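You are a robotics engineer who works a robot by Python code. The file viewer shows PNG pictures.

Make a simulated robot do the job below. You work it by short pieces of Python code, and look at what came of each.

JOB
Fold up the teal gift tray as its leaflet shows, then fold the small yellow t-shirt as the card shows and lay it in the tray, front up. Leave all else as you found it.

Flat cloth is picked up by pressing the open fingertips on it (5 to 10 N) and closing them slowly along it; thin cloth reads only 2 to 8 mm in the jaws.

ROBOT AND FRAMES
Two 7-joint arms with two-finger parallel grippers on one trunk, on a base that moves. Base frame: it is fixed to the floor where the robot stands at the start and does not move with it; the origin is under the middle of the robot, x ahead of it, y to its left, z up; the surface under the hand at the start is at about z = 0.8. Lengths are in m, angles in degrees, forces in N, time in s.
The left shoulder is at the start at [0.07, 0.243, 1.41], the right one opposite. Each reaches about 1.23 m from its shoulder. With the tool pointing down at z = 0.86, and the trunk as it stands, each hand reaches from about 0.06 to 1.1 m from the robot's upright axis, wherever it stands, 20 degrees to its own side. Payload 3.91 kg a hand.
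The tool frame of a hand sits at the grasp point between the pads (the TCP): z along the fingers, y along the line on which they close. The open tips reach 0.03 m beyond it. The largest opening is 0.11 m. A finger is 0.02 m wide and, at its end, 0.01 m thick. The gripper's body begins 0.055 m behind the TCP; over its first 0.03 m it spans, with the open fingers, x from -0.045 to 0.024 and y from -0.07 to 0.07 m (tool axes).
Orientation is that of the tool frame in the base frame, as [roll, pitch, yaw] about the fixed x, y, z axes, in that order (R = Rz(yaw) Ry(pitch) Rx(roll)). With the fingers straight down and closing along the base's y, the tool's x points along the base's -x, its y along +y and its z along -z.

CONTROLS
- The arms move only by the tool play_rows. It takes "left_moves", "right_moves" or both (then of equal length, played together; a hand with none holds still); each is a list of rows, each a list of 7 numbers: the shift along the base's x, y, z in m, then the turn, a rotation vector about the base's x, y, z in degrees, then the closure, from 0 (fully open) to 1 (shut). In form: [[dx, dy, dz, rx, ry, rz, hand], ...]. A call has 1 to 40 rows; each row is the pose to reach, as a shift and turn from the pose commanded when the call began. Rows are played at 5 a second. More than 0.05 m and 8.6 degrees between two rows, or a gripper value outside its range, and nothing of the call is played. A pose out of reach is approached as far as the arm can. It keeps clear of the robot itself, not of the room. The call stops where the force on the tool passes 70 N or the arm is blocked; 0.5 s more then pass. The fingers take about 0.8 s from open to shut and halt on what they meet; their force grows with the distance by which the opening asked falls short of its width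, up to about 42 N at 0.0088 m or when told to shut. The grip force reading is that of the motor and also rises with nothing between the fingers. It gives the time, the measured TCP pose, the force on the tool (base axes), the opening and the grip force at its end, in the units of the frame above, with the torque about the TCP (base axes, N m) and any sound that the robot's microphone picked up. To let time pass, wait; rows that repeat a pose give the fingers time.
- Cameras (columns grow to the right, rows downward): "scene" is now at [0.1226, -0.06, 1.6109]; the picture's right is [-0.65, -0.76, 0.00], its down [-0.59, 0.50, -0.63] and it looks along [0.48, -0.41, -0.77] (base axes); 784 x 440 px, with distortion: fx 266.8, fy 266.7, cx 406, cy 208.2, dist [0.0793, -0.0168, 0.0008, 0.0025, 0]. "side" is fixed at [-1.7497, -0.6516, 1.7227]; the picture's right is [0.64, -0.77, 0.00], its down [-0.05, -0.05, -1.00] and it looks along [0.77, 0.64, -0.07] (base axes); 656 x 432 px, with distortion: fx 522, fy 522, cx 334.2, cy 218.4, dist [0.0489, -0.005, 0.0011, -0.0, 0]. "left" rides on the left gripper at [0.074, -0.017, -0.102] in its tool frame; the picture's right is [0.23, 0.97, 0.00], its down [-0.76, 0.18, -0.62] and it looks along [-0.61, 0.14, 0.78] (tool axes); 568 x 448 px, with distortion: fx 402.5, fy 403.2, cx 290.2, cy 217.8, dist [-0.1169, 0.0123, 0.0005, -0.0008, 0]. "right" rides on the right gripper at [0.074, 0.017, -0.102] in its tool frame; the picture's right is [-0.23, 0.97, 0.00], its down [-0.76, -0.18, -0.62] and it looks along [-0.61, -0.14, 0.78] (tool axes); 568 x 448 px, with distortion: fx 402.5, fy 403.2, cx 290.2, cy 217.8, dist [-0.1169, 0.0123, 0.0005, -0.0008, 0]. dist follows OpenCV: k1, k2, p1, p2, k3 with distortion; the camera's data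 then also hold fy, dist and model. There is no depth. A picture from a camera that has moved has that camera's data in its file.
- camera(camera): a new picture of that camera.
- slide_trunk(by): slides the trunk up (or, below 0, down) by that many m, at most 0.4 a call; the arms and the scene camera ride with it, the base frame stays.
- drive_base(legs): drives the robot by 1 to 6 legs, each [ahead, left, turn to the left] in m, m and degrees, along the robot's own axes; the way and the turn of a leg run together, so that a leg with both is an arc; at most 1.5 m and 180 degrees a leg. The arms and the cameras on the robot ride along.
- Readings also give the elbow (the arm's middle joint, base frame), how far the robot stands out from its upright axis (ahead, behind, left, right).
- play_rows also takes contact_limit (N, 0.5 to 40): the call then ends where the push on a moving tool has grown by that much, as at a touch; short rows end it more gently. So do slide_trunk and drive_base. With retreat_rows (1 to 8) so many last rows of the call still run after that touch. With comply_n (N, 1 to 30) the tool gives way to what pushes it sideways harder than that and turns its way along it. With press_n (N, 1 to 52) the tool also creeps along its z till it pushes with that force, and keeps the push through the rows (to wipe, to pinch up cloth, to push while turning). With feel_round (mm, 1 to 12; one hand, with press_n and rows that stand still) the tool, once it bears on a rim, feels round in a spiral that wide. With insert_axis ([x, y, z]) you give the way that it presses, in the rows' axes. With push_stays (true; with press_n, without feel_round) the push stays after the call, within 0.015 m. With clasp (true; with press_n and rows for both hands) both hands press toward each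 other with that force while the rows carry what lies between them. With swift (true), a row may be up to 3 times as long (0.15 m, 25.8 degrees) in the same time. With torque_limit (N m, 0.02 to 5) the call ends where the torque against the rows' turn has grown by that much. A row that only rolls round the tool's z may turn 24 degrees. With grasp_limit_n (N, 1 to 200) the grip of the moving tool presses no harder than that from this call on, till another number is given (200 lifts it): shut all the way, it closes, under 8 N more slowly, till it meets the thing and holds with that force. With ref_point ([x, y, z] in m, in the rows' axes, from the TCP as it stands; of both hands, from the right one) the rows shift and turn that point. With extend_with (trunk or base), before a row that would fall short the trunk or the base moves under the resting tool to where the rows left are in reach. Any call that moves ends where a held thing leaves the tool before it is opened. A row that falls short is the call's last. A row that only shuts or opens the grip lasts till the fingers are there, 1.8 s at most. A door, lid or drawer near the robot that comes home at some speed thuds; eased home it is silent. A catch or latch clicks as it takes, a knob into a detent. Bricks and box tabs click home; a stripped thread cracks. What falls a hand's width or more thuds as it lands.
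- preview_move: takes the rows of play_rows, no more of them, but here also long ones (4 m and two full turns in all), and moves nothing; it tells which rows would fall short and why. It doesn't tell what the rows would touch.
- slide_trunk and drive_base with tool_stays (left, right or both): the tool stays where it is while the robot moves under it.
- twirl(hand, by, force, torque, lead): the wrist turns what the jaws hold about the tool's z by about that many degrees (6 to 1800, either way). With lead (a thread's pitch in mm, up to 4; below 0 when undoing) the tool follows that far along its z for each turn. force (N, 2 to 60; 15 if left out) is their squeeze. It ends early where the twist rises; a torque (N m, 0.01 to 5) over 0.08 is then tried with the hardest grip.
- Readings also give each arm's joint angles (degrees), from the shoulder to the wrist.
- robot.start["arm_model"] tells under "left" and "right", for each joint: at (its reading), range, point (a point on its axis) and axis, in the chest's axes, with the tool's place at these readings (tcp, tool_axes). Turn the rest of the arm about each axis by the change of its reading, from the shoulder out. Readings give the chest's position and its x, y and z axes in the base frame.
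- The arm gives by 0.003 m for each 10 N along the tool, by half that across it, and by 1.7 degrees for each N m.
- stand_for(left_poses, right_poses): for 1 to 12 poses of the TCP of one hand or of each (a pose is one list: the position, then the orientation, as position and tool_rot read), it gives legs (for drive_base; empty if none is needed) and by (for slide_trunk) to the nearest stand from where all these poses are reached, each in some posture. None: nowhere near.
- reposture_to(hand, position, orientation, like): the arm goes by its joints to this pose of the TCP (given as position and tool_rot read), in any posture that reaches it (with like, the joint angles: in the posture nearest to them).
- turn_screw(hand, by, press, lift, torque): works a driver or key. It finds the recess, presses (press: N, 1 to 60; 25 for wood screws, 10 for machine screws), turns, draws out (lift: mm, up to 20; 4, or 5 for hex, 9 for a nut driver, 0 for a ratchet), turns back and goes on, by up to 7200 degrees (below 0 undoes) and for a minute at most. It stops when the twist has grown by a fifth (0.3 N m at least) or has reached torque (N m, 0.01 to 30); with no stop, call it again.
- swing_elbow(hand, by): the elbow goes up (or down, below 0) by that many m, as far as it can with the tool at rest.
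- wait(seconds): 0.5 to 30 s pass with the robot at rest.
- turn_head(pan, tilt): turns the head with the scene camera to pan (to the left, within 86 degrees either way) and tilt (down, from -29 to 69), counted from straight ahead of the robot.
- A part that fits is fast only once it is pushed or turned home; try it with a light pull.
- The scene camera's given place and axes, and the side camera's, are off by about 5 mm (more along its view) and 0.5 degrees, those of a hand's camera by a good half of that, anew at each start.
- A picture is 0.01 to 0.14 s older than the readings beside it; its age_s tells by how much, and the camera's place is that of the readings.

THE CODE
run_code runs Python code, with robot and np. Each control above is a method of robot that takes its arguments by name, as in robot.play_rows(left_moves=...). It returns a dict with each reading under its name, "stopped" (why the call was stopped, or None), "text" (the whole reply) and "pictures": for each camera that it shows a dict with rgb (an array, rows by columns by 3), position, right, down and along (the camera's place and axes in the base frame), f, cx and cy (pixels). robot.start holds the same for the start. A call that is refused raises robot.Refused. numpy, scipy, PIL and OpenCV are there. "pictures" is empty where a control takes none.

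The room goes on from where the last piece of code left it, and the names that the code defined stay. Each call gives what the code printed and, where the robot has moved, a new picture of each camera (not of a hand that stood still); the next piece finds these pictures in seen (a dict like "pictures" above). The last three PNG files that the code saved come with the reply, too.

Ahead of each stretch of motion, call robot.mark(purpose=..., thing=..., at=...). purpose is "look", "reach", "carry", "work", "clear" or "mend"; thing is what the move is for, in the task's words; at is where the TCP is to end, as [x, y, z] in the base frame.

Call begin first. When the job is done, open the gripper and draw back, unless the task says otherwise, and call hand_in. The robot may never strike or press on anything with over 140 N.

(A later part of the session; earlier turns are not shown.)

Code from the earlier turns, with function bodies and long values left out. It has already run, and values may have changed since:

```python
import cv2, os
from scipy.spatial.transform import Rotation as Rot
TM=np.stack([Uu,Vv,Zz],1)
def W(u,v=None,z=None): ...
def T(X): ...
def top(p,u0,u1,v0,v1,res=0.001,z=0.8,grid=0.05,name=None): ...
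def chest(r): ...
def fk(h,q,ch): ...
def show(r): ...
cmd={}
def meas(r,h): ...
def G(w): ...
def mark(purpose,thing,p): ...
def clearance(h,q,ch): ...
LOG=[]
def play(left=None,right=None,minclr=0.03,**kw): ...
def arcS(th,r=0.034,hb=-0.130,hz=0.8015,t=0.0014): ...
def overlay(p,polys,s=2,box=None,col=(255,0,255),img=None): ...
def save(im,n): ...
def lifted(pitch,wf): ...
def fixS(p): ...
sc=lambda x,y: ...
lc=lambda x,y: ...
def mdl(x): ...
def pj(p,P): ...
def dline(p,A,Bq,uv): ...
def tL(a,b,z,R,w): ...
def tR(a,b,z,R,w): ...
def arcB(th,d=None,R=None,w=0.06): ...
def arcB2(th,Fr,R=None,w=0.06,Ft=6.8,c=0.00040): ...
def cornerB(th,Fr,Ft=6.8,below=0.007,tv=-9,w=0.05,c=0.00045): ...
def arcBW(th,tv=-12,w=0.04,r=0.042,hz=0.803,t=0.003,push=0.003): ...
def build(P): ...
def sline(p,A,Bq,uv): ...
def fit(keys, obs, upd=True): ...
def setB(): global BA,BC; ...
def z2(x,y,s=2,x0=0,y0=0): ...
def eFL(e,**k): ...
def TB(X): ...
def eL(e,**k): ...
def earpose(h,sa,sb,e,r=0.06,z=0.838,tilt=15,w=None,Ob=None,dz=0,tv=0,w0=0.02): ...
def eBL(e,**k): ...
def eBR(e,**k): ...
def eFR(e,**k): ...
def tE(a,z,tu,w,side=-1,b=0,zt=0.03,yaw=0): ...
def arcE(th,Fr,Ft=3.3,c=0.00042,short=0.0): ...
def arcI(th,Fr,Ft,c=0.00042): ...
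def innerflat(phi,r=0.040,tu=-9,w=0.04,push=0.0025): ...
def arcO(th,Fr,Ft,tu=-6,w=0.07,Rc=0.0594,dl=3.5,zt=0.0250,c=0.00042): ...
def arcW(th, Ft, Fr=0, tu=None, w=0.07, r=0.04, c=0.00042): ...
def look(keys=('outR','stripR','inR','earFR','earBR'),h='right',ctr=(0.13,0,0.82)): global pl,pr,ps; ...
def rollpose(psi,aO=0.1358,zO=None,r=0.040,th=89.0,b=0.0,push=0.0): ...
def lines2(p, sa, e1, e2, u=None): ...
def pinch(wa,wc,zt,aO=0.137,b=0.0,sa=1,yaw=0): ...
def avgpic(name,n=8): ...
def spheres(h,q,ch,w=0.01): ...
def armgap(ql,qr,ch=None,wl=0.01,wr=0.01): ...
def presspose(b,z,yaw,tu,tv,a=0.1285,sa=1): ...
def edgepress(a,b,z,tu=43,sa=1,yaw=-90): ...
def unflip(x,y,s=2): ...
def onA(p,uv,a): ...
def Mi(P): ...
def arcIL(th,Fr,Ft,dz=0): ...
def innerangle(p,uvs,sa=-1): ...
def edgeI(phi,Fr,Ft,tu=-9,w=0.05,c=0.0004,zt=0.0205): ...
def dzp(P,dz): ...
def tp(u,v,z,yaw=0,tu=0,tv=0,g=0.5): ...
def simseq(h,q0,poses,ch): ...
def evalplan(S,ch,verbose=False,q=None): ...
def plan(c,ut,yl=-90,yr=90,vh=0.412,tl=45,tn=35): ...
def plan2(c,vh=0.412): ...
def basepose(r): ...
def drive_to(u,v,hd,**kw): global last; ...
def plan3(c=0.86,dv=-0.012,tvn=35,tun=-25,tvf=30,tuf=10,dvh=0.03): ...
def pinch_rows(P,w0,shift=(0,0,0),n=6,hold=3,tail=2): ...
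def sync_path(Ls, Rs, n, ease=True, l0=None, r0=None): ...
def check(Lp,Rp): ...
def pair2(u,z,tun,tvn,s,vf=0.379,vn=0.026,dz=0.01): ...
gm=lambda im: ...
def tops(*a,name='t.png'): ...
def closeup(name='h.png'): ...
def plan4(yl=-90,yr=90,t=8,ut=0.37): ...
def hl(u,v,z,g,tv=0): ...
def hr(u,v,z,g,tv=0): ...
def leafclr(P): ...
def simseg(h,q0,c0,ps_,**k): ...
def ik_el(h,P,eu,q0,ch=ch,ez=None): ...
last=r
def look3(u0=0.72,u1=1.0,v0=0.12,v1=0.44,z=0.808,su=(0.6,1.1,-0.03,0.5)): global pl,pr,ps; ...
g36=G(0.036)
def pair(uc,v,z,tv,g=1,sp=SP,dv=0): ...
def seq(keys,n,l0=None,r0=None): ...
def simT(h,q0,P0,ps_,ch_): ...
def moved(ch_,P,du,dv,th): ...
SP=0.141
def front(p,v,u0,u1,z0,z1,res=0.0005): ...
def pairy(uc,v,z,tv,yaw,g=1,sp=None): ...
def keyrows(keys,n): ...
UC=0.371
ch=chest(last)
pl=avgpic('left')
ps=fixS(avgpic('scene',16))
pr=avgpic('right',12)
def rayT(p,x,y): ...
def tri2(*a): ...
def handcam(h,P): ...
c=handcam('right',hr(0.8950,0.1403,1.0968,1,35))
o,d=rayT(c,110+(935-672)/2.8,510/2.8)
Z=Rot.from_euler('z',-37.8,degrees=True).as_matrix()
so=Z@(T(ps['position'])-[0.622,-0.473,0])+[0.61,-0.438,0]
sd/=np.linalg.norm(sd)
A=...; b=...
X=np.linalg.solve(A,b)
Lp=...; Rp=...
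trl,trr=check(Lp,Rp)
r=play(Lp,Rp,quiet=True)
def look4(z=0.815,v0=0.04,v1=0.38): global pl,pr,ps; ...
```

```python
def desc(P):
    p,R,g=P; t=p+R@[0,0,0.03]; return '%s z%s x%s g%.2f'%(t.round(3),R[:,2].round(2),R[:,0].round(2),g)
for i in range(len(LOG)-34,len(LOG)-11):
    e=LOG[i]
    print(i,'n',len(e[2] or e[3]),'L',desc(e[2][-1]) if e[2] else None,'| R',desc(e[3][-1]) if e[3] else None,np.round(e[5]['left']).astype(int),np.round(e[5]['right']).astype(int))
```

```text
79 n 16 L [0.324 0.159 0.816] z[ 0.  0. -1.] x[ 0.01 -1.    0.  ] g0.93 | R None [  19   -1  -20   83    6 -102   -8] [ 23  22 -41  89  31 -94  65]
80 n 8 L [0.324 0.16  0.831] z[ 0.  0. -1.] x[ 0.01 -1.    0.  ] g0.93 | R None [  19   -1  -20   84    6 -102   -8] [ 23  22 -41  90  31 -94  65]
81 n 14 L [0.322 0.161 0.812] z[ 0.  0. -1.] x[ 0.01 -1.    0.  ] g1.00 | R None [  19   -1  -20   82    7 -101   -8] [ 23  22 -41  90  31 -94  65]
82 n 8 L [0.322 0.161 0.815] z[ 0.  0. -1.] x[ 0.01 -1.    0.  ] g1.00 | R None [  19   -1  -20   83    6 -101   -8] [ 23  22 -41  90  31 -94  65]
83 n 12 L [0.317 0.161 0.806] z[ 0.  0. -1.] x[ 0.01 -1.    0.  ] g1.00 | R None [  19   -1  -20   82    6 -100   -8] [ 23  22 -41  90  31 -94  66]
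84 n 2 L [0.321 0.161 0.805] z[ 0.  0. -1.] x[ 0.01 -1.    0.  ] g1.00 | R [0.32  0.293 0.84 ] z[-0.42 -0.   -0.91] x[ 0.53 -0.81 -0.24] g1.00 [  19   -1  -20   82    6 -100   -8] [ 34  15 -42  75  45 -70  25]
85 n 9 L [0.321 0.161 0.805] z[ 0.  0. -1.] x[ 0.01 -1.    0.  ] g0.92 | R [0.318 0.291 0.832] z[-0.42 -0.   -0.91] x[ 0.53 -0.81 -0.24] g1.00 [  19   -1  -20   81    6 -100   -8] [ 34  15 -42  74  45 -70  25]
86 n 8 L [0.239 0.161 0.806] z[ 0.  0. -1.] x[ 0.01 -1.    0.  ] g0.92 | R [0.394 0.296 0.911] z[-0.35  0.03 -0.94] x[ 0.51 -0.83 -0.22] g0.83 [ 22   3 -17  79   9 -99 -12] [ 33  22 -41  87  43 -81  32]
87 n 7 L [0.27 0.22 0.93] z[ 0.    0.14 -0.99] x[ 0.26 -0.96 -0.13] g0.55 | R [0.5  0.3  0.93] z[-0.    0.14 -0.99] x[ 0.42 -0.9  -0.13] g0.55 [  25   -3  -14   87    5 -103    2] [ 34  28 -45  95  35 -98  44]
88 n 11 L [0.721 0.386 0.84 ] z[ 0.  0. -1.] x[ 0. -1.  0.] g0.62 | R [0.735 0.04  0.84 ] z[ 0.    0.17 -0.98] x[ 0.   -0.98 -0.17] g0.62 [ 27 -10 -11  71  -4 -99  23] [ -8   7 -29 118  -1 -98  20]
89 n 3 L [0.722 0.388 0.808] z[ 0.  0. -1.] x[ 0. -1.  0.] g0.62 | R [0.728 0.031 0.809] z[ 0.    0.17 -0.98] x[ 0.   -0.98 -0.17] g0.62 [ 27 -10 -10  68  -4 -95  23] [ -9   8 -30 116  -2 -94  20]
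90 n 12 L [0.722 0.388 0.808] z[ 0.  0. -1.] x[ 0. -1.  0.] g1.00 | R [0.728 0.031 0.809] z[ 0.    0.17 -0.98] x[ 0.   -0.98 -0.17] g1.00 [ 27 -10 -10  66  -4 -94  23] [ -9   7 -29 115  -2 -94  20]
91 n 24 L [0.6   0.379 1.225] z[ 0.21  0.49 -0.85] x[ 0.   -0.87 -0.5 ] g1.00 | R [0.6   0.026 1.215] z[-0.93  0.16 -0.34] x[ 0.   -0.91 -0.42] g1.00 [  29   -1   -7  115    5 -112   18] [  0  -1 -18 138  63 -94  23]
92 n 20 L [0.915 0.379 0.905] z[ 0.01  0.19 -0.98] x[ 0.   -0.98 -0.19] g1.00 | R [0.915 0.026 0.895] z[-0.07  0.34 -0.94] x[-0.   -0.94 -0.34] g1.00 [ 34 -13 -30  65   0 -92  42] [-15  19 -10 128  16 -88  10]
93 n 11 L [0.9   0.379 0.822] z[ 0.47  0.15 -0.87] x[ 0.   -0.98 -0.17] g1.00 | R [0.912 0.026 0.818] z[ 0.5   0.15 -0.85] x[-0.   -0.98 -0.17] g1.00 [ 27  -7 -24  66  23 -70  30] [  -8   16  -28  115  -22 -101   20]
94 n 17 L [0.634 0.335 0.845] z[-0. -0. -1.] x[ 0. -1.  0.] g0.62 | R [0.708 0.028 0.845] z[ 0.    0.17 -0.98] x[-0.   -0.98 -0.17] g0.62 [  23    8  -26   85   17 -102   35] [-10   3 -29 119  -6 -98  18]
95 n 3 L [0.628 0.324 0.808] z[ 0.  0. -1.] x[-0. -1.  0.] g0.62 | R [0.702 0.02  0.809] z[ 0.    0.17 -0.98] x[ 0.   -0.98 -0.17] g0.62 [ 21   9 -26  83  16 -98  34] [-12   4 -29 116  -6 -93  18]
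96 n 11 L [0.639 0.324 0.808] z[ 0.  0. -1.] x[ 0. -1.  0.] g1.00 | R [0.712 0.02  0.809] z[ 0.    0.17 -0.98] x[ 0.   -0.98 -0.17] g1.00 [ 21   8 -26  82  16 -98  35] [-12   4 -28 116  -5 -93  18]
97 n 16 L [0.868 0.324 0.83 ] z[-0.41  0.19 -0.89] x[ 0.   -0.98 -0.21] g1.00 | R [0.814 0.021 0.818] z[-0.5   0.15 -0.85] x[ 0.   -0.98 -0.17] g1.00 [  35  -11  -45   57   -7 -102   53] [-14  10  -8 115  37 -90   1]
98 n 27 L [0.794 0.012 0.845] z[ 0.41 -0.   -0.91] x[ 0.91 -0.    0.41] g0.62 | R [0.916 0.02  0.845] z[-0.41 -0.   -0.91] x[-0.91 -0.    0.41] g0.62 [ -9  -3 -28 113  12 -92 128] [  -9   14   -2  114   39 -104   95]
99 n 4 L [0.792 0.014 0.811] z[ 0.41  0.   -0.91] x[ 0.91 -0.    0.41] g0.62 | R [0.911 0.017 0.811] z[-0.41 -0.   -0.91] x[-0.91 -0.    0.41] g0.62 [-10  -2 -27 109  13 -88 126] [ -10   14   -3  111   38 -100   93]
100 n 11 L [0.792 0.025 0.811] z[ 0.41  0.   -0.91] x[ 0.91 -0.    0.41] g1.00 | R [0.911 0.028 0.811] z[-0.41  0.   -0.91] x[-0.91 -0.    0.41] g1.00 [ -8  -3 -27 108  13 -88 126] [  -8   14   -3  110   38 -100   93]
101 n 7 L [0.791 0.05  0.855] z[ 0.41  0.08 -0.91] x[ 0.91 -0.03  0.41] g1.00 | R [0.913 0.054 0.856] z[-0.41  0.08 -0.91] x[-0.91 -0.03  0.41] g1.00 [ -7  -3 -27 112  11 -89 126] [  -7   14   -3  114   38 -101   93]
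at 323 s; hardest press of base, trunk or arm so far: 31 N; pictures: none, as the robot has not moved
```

```python
ch=chest(last); bp=basepose(last); baseT=np.array([bp[0],bp[1],0])
L1,R1=keyrows([(UC,0.298,0.845,3,0),(UC,0.27,0.90,11,0),(UC+0.003,0.22,0.98,21,2),(UC+0.015,0.185,1.06,30,14),(0.41,0.19,1.10,34,32)],18)
trl,trr=check(L1,R1)
print(trl.min(0).round(),trl.max(0).round(),trr.min(0).round(),trr.max(0).round(),min(leafclr(P) for P in L1+R1))
for du,dv,th in ((-0.012,0.035,-38),(-0.03,0.035,-36),(-0.03,0.05,-36),(-0.04,0.05,-40)):
    ch2,(Pl,Pr)=moved(ch,[L1[-1],R1[-1]],du,dv,th)
    tl=Pl[0]+Pl[1]@[0,0,0.03]; tr=Pr[0]+Pr[1]@[0,0,0.03]; m=(tl+tr)/2
    L2,R2=keyrows([(m[0],m[1],m[2],34,32+th),(0.86,0.39,1.07,32,0),(0.865,0.44,1.035,29,0),(0.865,0.405,1.005,26,0),(0.865,0.35,0.955,21,0),(0.865,0.29,0.895,15,0),(0.865,0.235,0.845,11,0),(0.865,0.212,0.825,10,0)],24)
    a=simT('left',trl[-1],Pl,L2,ch2); b=simT('right',trr[-1],Pr,R2,ch2)
    print((du,dv,th),m.round(2),'R clr at turn end %.3f'%clearance('right',trr[-1],ch2)[0],'L %.3f'%min(clearance('left',q,ch2)[0] for q in a),'R %.3f'%min(clearance('right',q,ch2)[0] for q in b),'leaf %.3f'%min(leafclr(P) for P in L2),'\n   L',a.min(0).round().astype(int),a.max(0).round().astype(int),'R',b.min(0).round().astype(int),b.max(0).round().astype(int),T(fk('right',b[-1],ch2)[2][3]).round(2))
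```

```text
pred left min clr 0.080 lever at [ 0.23 -0.27  1.02] end el [ 0.31 -0.39  0.96] [ 12.   0. -27. 122.   9. -92. 119.]
  pred right min clr 0.205 wallR at [ 0.88 -0.12  0.98] end el [ 0.88 -0.12  0.98] [  9.  17.  -4. 125.  39. -92. 101.]
gap (0.053, 32, 32) step 0.032 turn 4.7 q6 -93.0 -92.0 q4 65.0 127.0
[ 12.  -1. -28.  65.   9. -93.  88.] [ 34.   6. -23. 122.  39. -91. 119.] [  3.   5.  -8.  95.  15. -92. 101.] [ 11.  17.  -1. 127.  39. -89. 123.] 0.11644698218440144
(-0.012, 0.035, -38) [0.85 0.22 1.1 ] R clr at turn end 0.057 L 0.136 R 0.054 leaf 0.113 
   L [  6  -3 -27  91   9 -91 116] [ 27   0 -20 121  14 -81 121] R [  8  13 -11  87  40 -91  88] [ 30  17  -4 123  42 -85 101] [ 1.03 -0.33  0.98]
(-0.03, 0.035, -36) [0.81 0.22 1.1 ] R clr at turn end 0.079 L 0.144 R 0.065 leaf 0.113 
   L [  7  -5 -27  88   8 -91 117] [ 29   0 -22 121  13 -80 121] R [  7  15  -8  87  40 -91  88] [ 29  19  -4 123  44 -85 101] [ 1.02 -0.33  0.98]
(-0.03, 0.05, -36) [0.81 0.24 1.1 ] R clr at turn end 0.079 L 0.134 R 0.063 leaf 0.112 
   L [  6  -5 -27  90   8 -91 117] [ 27   0 -22 121  13 -80 122] R [  5  15  -8  90  40 -91  88] [ 27  19  -4 123  44 -86 101] [ 1.02 -0.33  0.98]
(-0.04, 0.05, -40) [0.85 0.22 1.1 ] R clr at turn end 0.081 L 0.127 R 0.072 leaf 0.112 
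   L [  5  -4 -27  92   8 -91 118] [ 26   0 -20 121  13 -81 123] R [  8  13 -11  87  40 -91  87] [ 30  18  -4 123  44 -85 101] [ 1.01 -0.33  0.98]
at 323 s; hardest press of base, trunk or arm so far: 31 N; pictures: none, as the robot has not moved
```

```python
mark('mend','t-shirt back to the table to refold the open flap',[0.78,0.22,1.12])
r=play(L1,R1,quiet=True); show(r)
assert r['stopped'] is None and r['left_width']>0.003 and r['right_width']>0.003
u0,v0,h0=basepose(last)
r=drive_to(u0-0.03,v0+0.035,h0-38)
ch=chest(last)
ps=fixS(avgpic('scene')); pl=avgpic('left'); pr=avgpic('right')
save(cv2.resize(gm(ps['rgb'])[160:340,250:580],None,fx=3.5,fy=3.5,interpolation=cv2.INTER_CUBIC),'s.png')
```

```text
stopped: None | t 326.9
left T [0.3473 0.1342 1.1226] z [ 0.07  0.65 -0.76] y [ 0.44 -0.7  -0.56] F [-0.3  0.2  0.3] M [-0.09 -0.06 -0.05] w 0.0072 g 5.4 el [ 0.31 -0.39  0.96] q [ 12   1 -27 122  10 -91 119]
right T [0.4878 0.2214 1.122 ] z [-0.62  0.22 -0.76] y [-0.44  0.7   0.56] F [-0.7 -1.4 -0.1] M [ 0.14 -0.06 -0.12] w 0.007 g 8.6 el [ 0.88 -0.12  0.98] q [  9  17  -4 124  39 -92 102]
  > left joints allow a turn about the tool's z of: [360.0, -20.0]
  > right joints allow a turn about the tool's z of: [80.0, -320.0]
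  > hardest press of base, trunk or arm so far: 31 N
  > stops so far: 3
leg [0.04  0.025] -38.0
stopped: None | t 329.1
left T [0.7575 0.2074 1.1221] z [ 0.46  0.46 -0.76] y [-0.1  -0.82 -0.56] F [-0.2  0.8  0.2] M [-0.14 -0.01 -0.05] w 0.0072 g 4.9 el [ 0.4  -0.18  0.96] q [ 12   1 -27 122  10 -91 119]
right T [0.9216 0.1882 1.122 ] z [-0.35  0.56 -0.76] y [0.1  0.82 0.56] F [-1.2 -0.4 -0.3] M [ 0.08 -0.15 -0.05] w 0.0072 g 8.1 el [ 1.01 -0.33  0.98] q [  9  17  -4 124  39 -92 102]
  > hardest press of base, trunk or arm so far: 31 N
  > stops so far: 3
base [  0.589  -0.435 -10.3  ]
at 329 s; hardest press of base, trunk or arm so far: 31 N; pictures: scene, right, left, side, s.png
```

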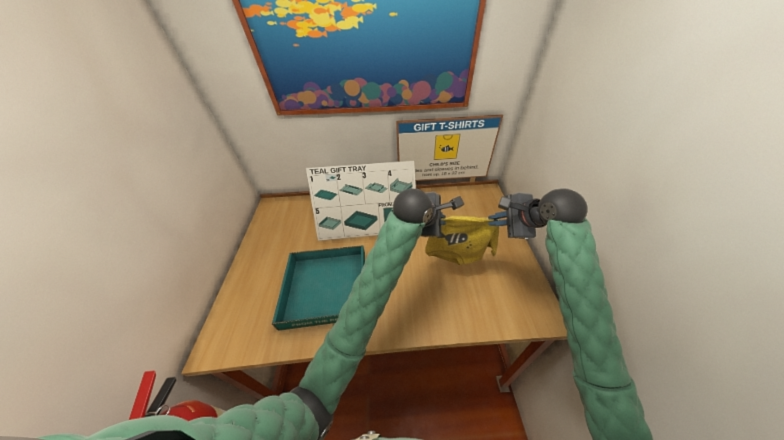

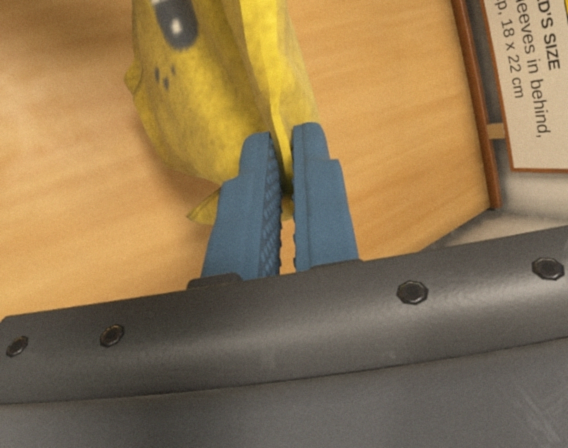

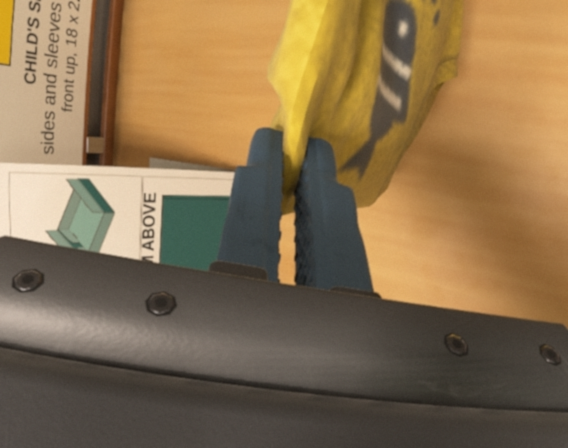

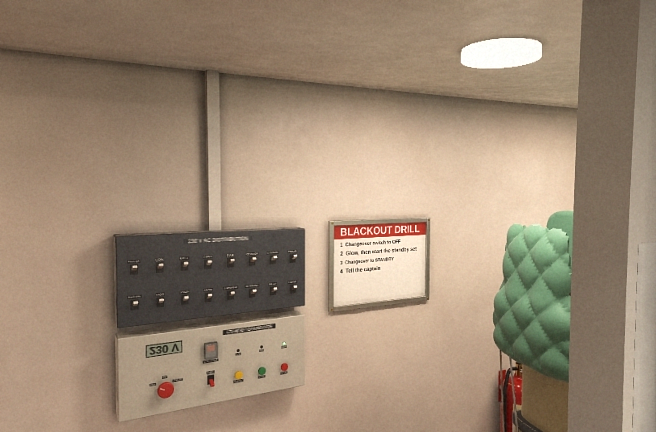

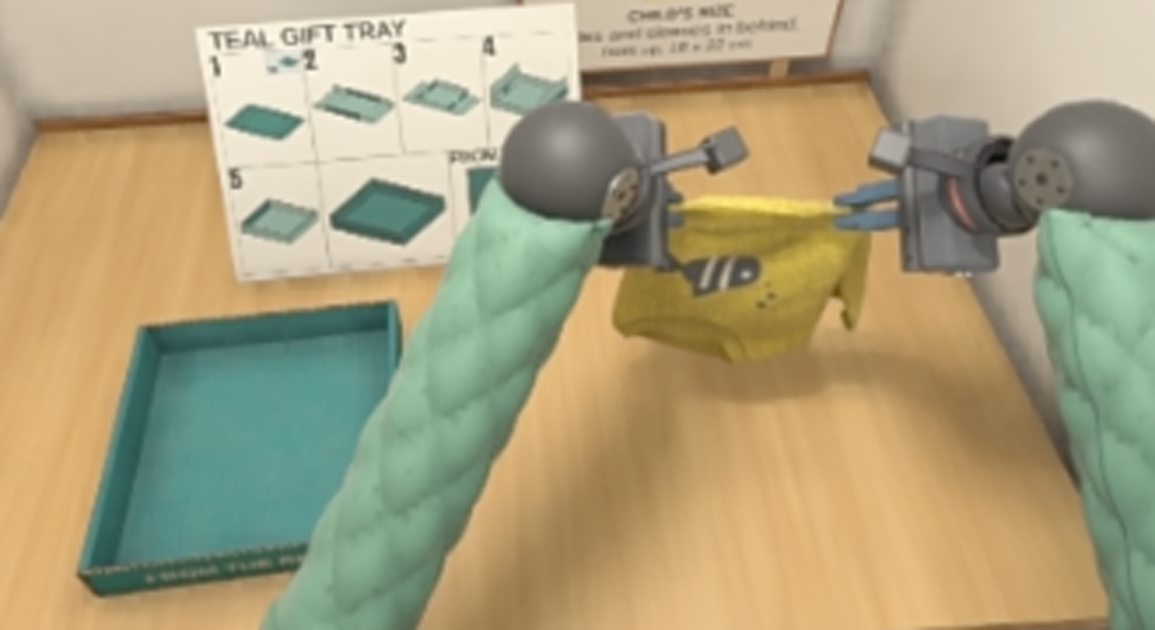

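```python
tl=cmd['left'][0]+cmd['left'][1]@[0,0,0.03]; tr=cmd['right'][0]+cmd['right'][1]@[0,0,0.03]; m=(tl+tr)/2; yw=np.degrees(np.arctan2(*(tr-tl)[[1,0]]))
U2=0.87
L1,R1=keyrows([(m[0],m[1],m[2],34,yw),(0.862,0.38,1.075,31,-1),(U2,0.468,1.025,27,0)],11)
L2,R2=keyrows([(U2,0.468,1.025,27,0),(U2,0.435,0.995,24,0),(U2,0.38,0.95,20,0),(U2,0.31,0.885,14,0),(U2,0.25,0.838,10,0),(U2,0.225,0.822,9,0)],16)
Lp,Rp=L1+L2,R1+R2
trl,trr=check(Lp,Rp); print(trl.min(0).round(),trl.max(0).round(),trr.min(0).round(),trr.max(0).round(),min(leafclr(P) for P in Lp))
assert trr[:,5].min()>-97 and trl[:,5].min()>-98 and min(leafclr(P) for P in Lp)>0.03
mark('mend','lay the t-shirt print down to refold it',Lp[-1][0])
r=play(Lp,Rp,quiet=True); show(r)
look3(v0=0.14,v1=0.48)
```

```text
pred left min clr 0.139 table at [ 0.45 -0.08  1.01] end el [ 0.43 -0.23  0.95] [  8.  -4. -22.  94.  15. -82. 122.]
  pred right min clr 0.068 wallR at [ 1.02 -0.22  1.01] end el [ 1.01 -0.31  0.98] [ 11.  17. -11.  92.  43. -90.  90.]
gap (0.055, 32, 32) step 0.039 turn 2.0 q6 -91.0 -92.0 q4 85.0 123.0
[  8.  -4. -27.  85.  10. -91. 117.] [ 31.   0. -19. 121.  15. -79. 122.] [ 10.  12. -12.  79.  39. -92.  86.] [ 34.  17.  -5. 123.  43. -84. 101.] 0.08054395416399064
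stopped: None | t 335.5
left T [0.7871 0.2203 0.8494] z [ 0.41  0.14 -0.9 ] y [ 0.   -0.99 -0.16] F [-0.5  0.4  0.7] M [-0.04 -0.05 -0.03] w 0.007 g 5.2 el [ 0.44 -0.23  0.95] q [  8  -4 -22  94  15 -82 122]
right T [0.9524 0.2203 0.8491] z [-0.4   0.14 -0.9 ] y [-0.    0.99  0.16] F [-0.9 -0.   0.2] M [ 0.1  -0.09 -0.01] w 0.007 g 7.8 el [ 1.02 -0.31  0.98] q [ 11  17 -11  92  43 -90  90]
  > left joints allow a turn about the tool's z of: [360.0, -10.0]
  > right joints allow a turn about the tool's z of: [100.0, -280.0]
  > hardest press of base, trunk or arm so far: 31 N
  > stops so far: 3
at 336 s; hardest press of base, trunk or arm so far: 31 N; pictures: scene, right, left, side, s.png, t.png
```

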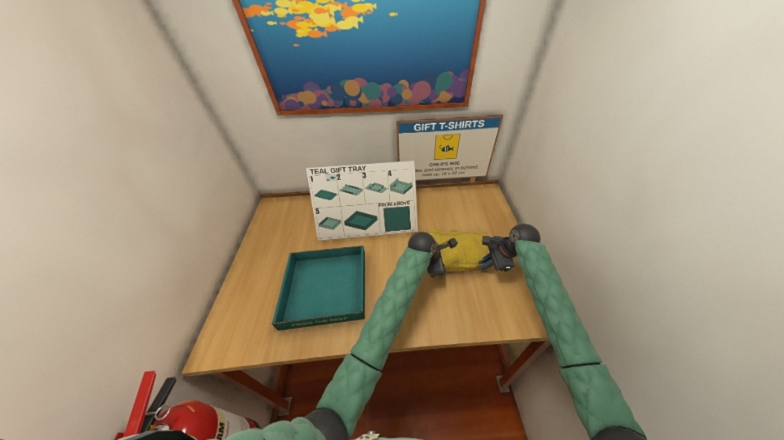

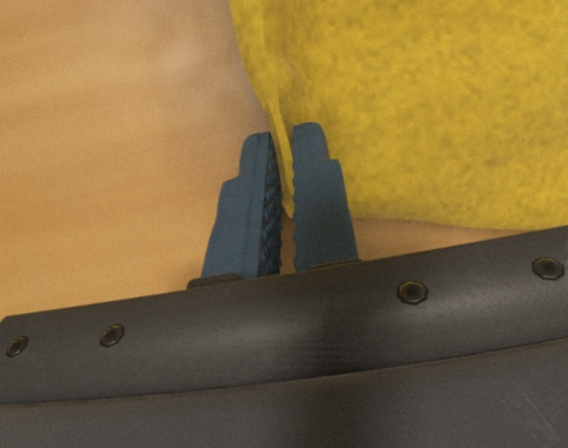

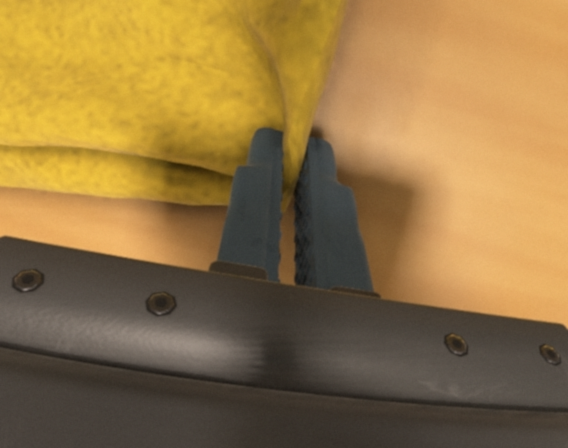

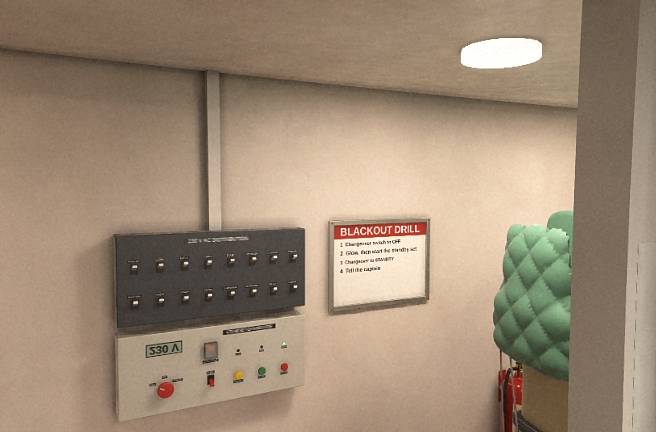

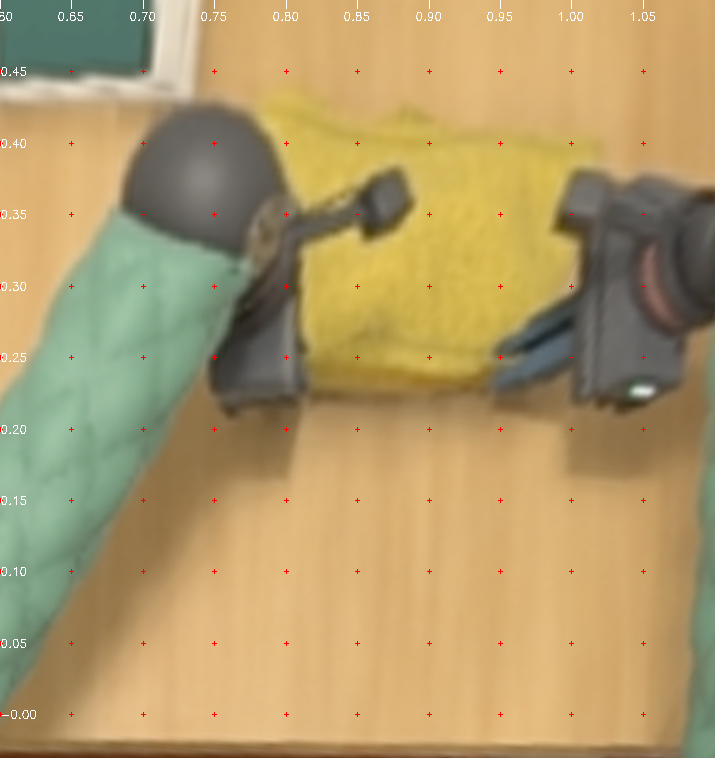

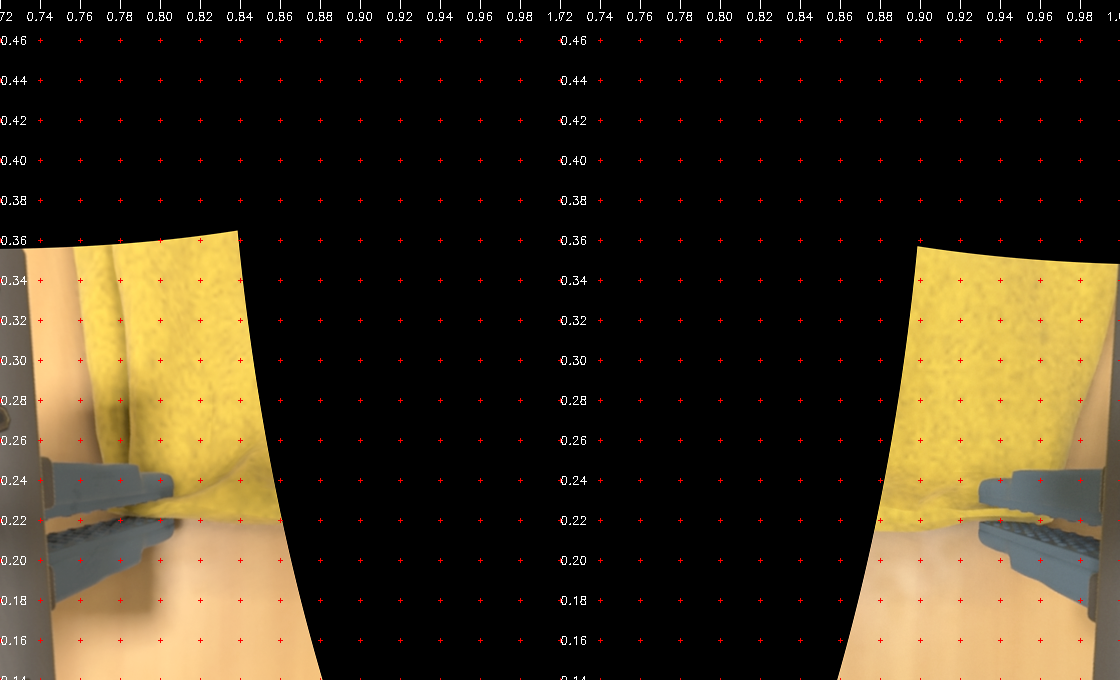

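```python
def hl2(u,v,z,g,tv=0,tu=24): return tp(u,v,z,90,tu,tv,g)
def hr2(u,v,z,g,tv=0,tu=24): return tp(u,v,z,-90,-tu,tv,g)
ul,ur=U2-SP/2,U2+SP/2
key=[(0.224,0.821,G(0.012)),(0.221,0.821,G(0.020)),(0.216,0.823,G(0.026)),(0.213,0.832,G(0.028)),(0.214,0.848,G(0.030))]
Lp=[hl(ul,v,z,g,9) for v,z,g in key]; Rp=[hr(ur,v,z,g,9) for v,z,g in key]
L2,R2=sync_path([hl2(0.806,0.28,0.885,G(0.033),14,23),hl2(0.822,0.385,0.872,g36,12,22)],[hr2(0.952,0.28,0.885,G(0.033),14,20),hr2(0.975,0.38,0.872,g36,12,14)],9,l0=Lp[-1],r0=Rp[-1])
Lp+=L2;Rp+=R2
trl,trr=check(Lp,Rp); print(min(leafclr(P) for P in Lp),T(fk('right',trr[-1],ch)[2][5]))
assert trr[:,5].min()>-97 and trl[:,5].min()>-98 and min(leafclr(P) for P in Lp)>0.02
mark('mend','reach for the hem to open the half fold',Lp[-1][0])
r=play(Lp,Rp,quiet=True); show(r)
look3(u0=0.73,u1=1.05,v0=0.22,v1=0.48)
```

```text
pred left min clr 0.248 ext at [ 0.43 -0.23  0.95] end el [ 0.48 -0.09  1.01] [ 24.  -6. -19.  77.  16. -80. 119.]
  pred right min clr 0.061 wallR at [ 1.02 -0.27  1.  ] end el [ 1.02 -0.17  1.03] [ 27.  15. -16.  77.  34. -88.  90.]
gap (0.032, 32, 32) step 0.030 turn 2.4 q6 -85.0 -92.0 q4 77.0 96.0
0.06169629601858834 [1.0206 0.3285 1.0882]
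stopped: None | t 339.7
left T [0.8114 0.379  0.8992] z [ 0.38  0.19 -0.91] y [ 0.   -0.98 -0.21] F [-0.6  0.1  0.7] M [-0.04 -0.05 -0.02] w 0.0371 g 0.0 el [ 0.48 -0.09  1.01] q [ 24  -6 -19  78  15 -81 119]
right T [0.9817 0.3735 0.9007] z [-0.24  0.2  -0.95] y [-0.    0.98  0.21] F [-0.7 -0.3  0.2] M [ 0.05 -0.11 -0.02] w 0.0362 g 0.0 el [ 1.02 -0.17  1.03] q [ 27  15 -15  78  34 -88  90]
  > left joints allow a turn about the tool's z of: [340.0, -10.0]
  > right joints allow a turn about the tool's z of: [110.0, -280.0]
  > hardest press of base, trunk or arm so far: 31 N
  > stops so far: 3
at 340 s; hardest press of base, trunk or arm so far: 31 N; pictures: scene, right, left, side, s.png, t.png
```

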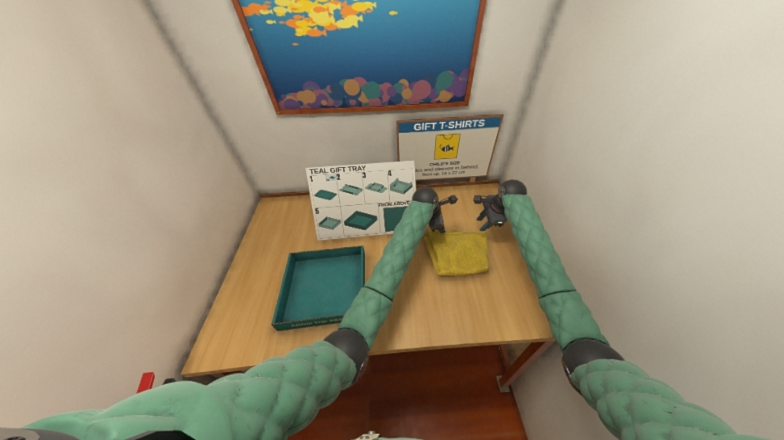

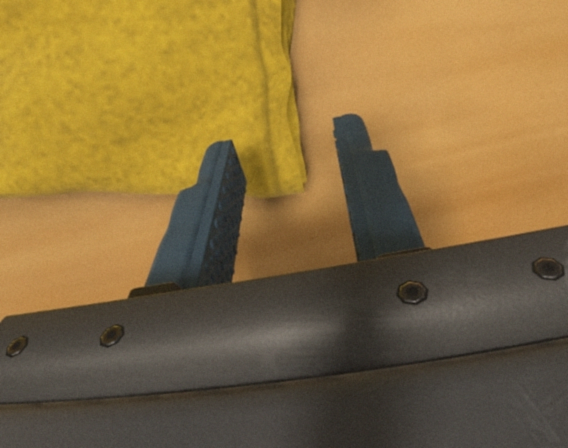

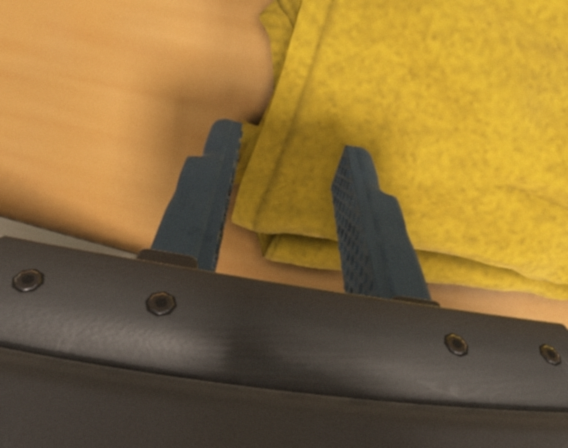

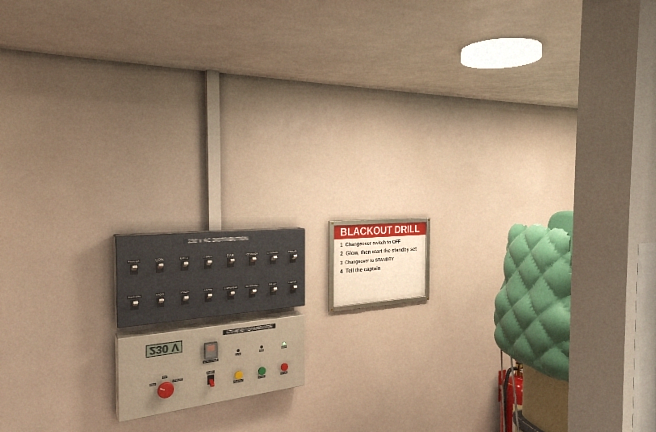

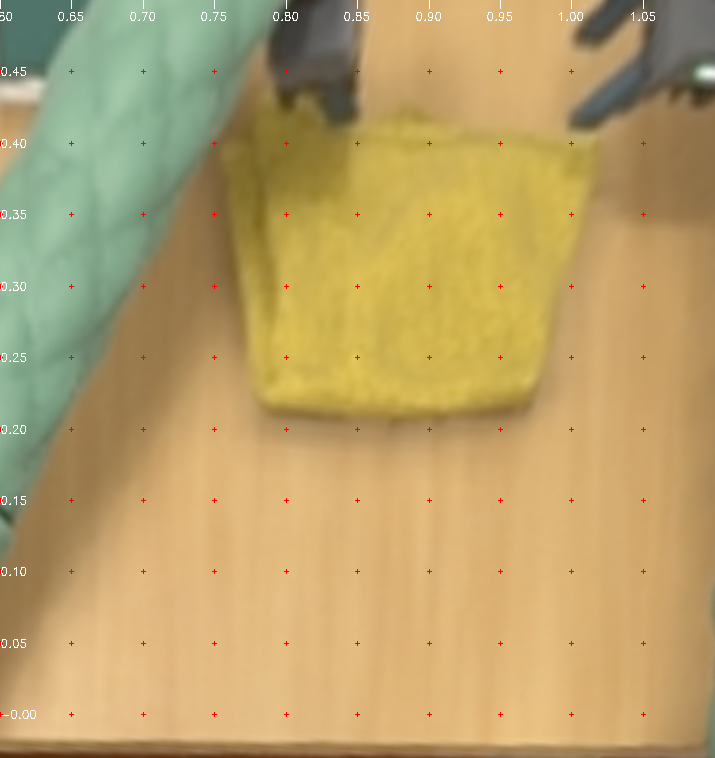

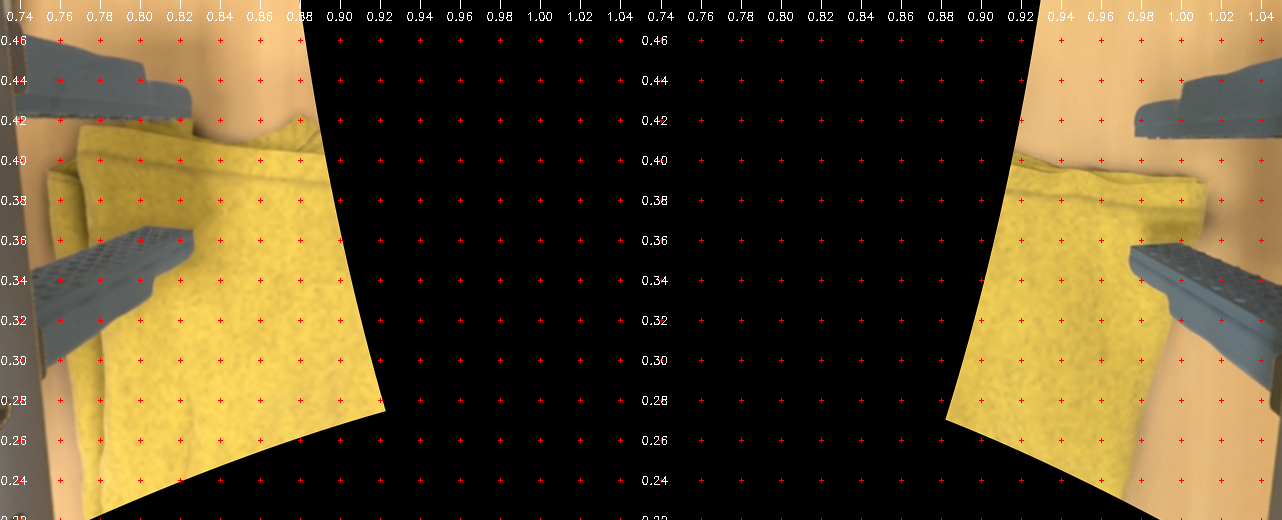

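```python
PL=hl2(0.815,0.393,0.816,g36,1,14); PR=hr2(0.992,0.371,0.810,g36,0,14)
Lp,Rp=sync_path([hl2(0.817,0.391,0.845,g36,5,17),PL],[hr2(0.987,0.374,0.842,g36,4,14),PR],6)
trl,trr=check(Lp,Rp); print(min(leafclr(P) for P in Lp),T(fk('right',trr[-1],ch)[2][5]))
assert trr[:,5].min()>-98 and trl[:,5].min()>-98 and min(leafclr(P) for P in Lp)>0.012
mark('mend','pinch the hem to open the half fold',PL[0])
r=play(Lp,Rp,quiet=True); show(r)
r=play(left=pinch_rows(PL,0.036,(0,-0.008,0),n=5,hold=3,tail=2),right=pinch_rows(PR,0.036,(0,-0.008,0),n=5,hold=3,tail=2),press_n=7,quiet=True); show(r)
look3(u0=0.73,u1=1.05,v0=0.28,v1=0.48); closeup()
```

```text
pred left min clr 0.144 table at [ 0.48 -0.08  1.01] end el [ 0.5  -0.05  1.03] [ 30.  -8. -19.  64.  15. -86. 121.]
  pred right min clr 0.068 wallR at [ 1.02 -0.16  1.04] end el [ 1.01 -0.14  1.05] [ 31.  14. -17.  65.  34. -92.  89.]
gap (0.033, 32, 32) step 0.016 turn 4.1 q6 -86.0 -92.0 q4 64.0 77.0
0.02241871425532186 [1.0373 0.3617 1.0353]
stopped: None | t 341.5
left T [0.8081 0.3916 0.8456] z [ 0.24  0.02 -0.97] y [-0.   -1.   -0.02] F [-0.5 -0.3  0.5] M [ 0.01 -0.07  0.  ] w 0.0331 g 0.0 el [ 0.5  -0.05  1.04] q [ 30  -7 -20  64  15 -86 121]
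right T [0.9994 0.3701 0.8398] z [-0.24  0.   -0.97] y [-0.  1.  0.] F [-0.9 -0.4  0.4] M [ 0.06 -0.12 -0.01] w 0.0362 g 0.1 el [ 1.02 -0.14  1.05] q [ 31  14 -17  65  34 -92  89]
  > left joints allow a turn about the tool's z of: [320.0, -30.0]
  > right joints allow a turn about the tool's z of: [110.0, -270.0]
  > hardest press of base, trunk or arm so far: 31 N
  > stops so far: 3
stopped: None | t 343.8
left T [0.8105 0.3856 0.8379] z [ 0.24  0.02 -0.97] y [-0.   -1.   -0.02] F [-0.6  1.4  7.6] M [-0.01 -0.02  0.  ] w 0.0027 g 30.6 el [ 0.5  -0.05  1.03] q [ 29  -8 -20  64  15 -85 121]
right T [0.997  0.3639 0.8345] z [-0.24  0.   -0.97] y [-0.  1.  0.] F [-0.5  1.8  6.7] M [ 0.03 -0.13  0.  ] w 0.0082 g 5.4 el [ 1.01 -0.14  1.04] q [ 30  14 -17  66  34 -92  89]
  > left joints allow a turn about the tool's z of: [320.0, -20.0]
  > right joints allow a turn about the tool's z of: [110.0, -270.0]
  > hardest press of base, trunk or arm so far: 31 N
  > stops so far: 3
at 344 s; hardest press of base, trunk or arm so far: 31 N; pictures: scene, right, left, side, s.png, t.png, h.png
```

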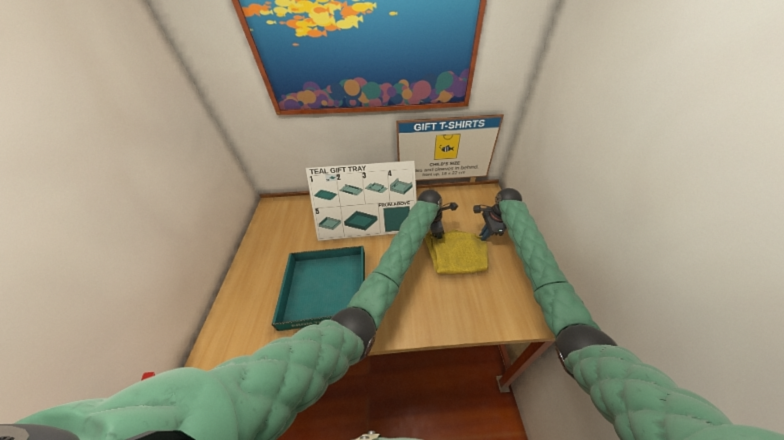

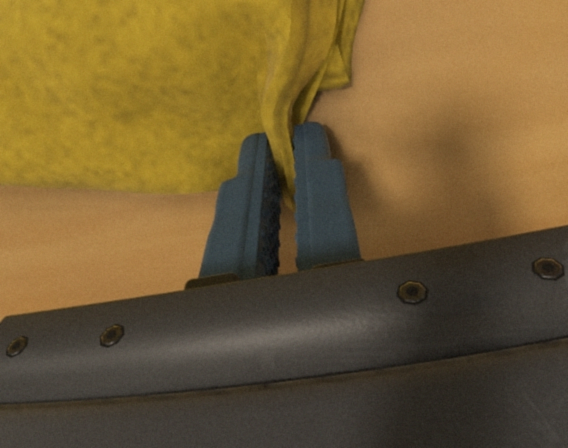

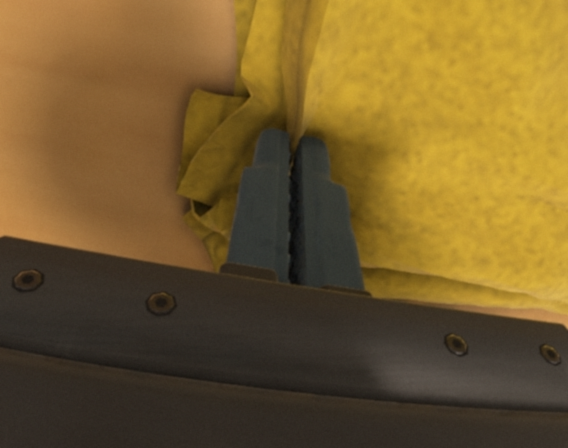

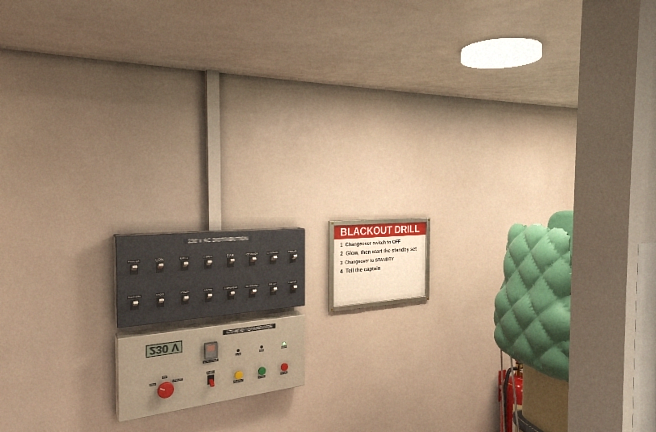

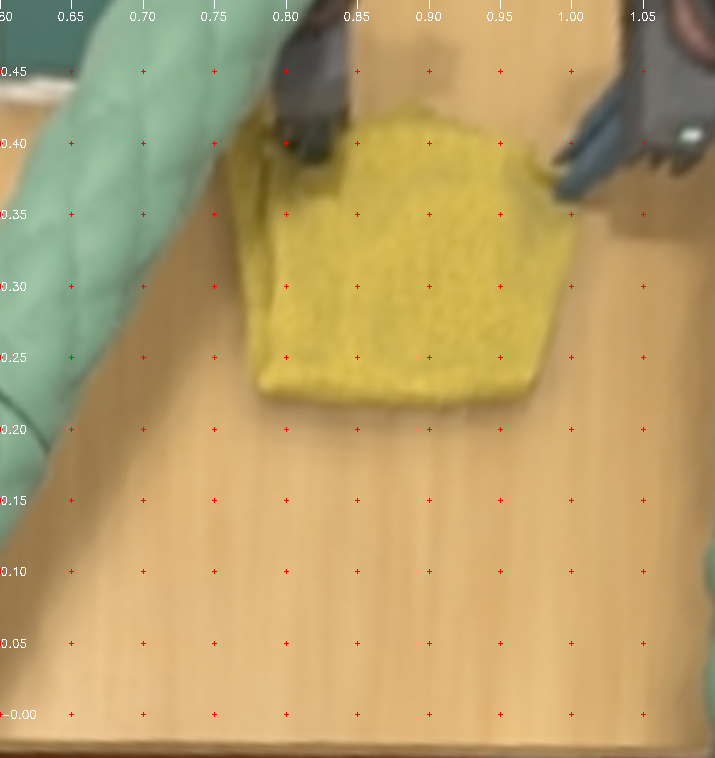

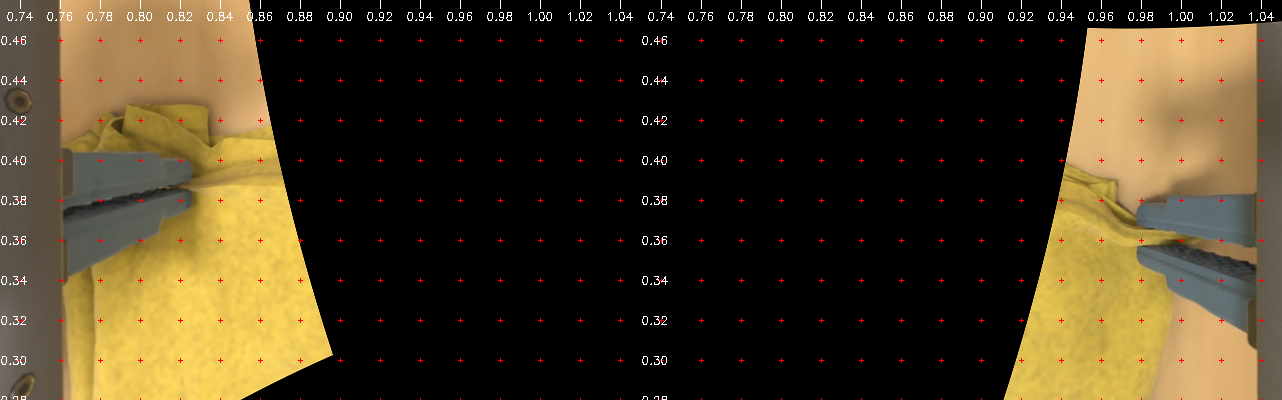

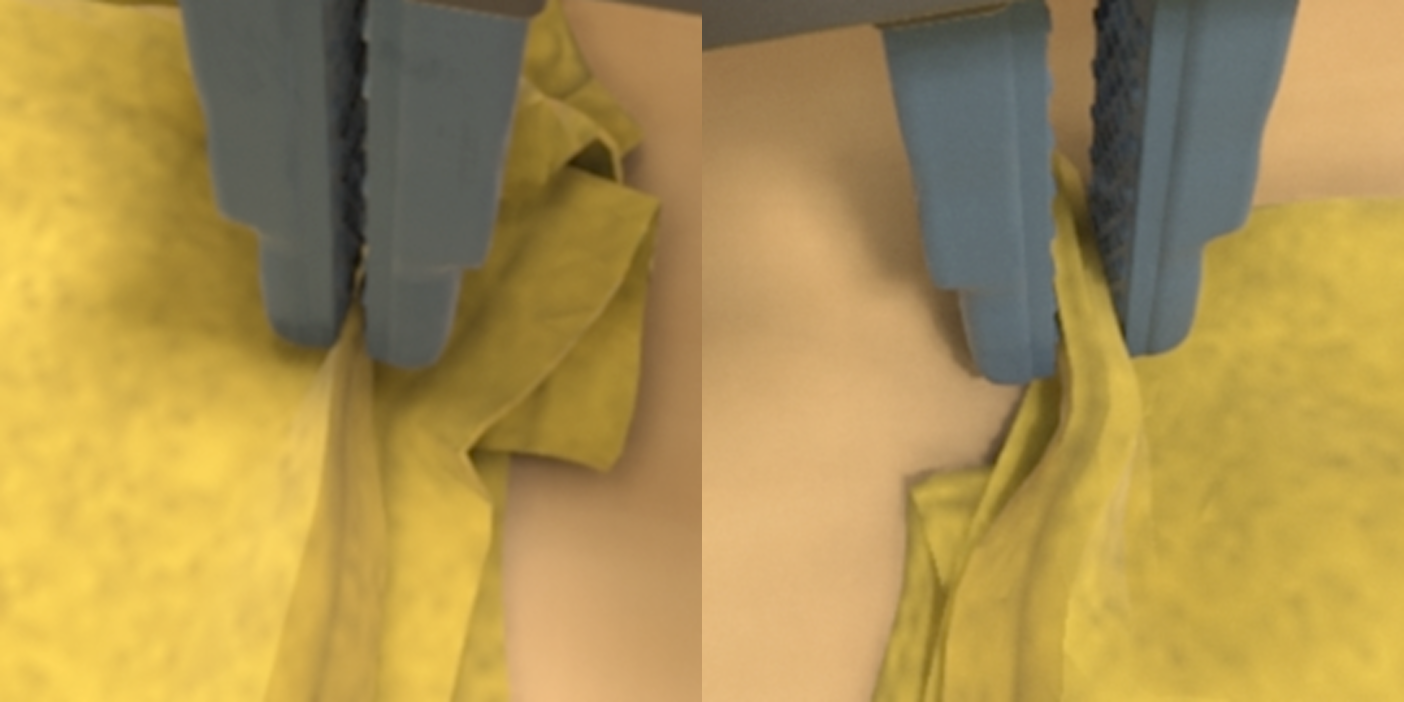

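```python
def tip(h): return cmd[h][0]+cmd[h][1]@[0,0,0.03]
tl,tr=tip('left'),tip('right'); print(tl,tr)
key=[(0.002,0),(0.006,0.001),(0.016,0.004),(0.034,0.014),(0.056,0.030),(0.078,0.050),(0.096,0.070),(0.108,0.086)]
Lp=[hl2(tl[0]-dz*0.06,tl[1]-dv*1.1,tl[2]+dz,1.0,1+dz*150,14+dz*20) for dz,dv in key]; Rp=[hr2(tr[0]-dz*0.02,tr[1]-dv*0.9,tr[2]+dz,1.0,dz*160,14) for dz,dv in key]
trl,trr=check(Lp,Rp)
assert trr[:,5].min()>-98 and trl[:,5].min()>-98
mark('mend','open the half fold',[0.81,0.05,0.85])
r=play(Lp,Rp,quiet=True); show(r)
look3(u0=0.73,u1=1.05,v0=0.18,v1=0.48)
```

```text
[0.8178 0.3861 0.8088] [0.9897 0.3639 0.8054]
  pred left min clr 0.145 table at [ 0.49 -0.08  1.01] end el [ 0.45 -0.16  0.97] [ 16.  -5. -26.  95.   6. -88. 126.]
  pred right min clr 0.044 wallR at [ 1.04 -0.27  1.  ] end el [ 1.04 -0.27  1.  ] [ 16.  19. -11.  97.  36. -90.  92.]
gap (0.031, 32, 32) step 0.032 turn 3.5 q6 -88.0 -92.0 q4 64.0 97.0
stopped: None | t 346.5
left T [0.8034 0.2801 0.9416] z [ 0.27  0.28 -0.92] y [ 0.   -0.96 -0.3 ] F [-0.1  0.4  0.2] M [-0.11  0.   -0.01] w 0.0027 g 30.2 el [ 0.46 -0.16  0.97] q [ 16  -5 -26  95   5 -88 126]
right T [0.995  0.2748 0.939 ] z [-0.24  0.28 -0.93] y [0.   0.96 0.29] F [-0.8 -0.3 -0.3] M [ 0.02 -0.11 -0.03] w 0.0048 g 38.1 el [ 1.04 -0.27  1.  ] q [ 16  19 -10  96  35 -90  92]
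  > left joints allow a turn about the tool's z of: [360.0, 0.0]
  > right joints allow a turn about the tool's z of: [100.0, -290.0]
  > hardest press of base, trunk or arm so far: 31 N
  > stops so far: 3
at 346 s; hardest press of base, trunk or arm so far: 31 N; pictures: scene, right, left, side, s.png, t.png
```

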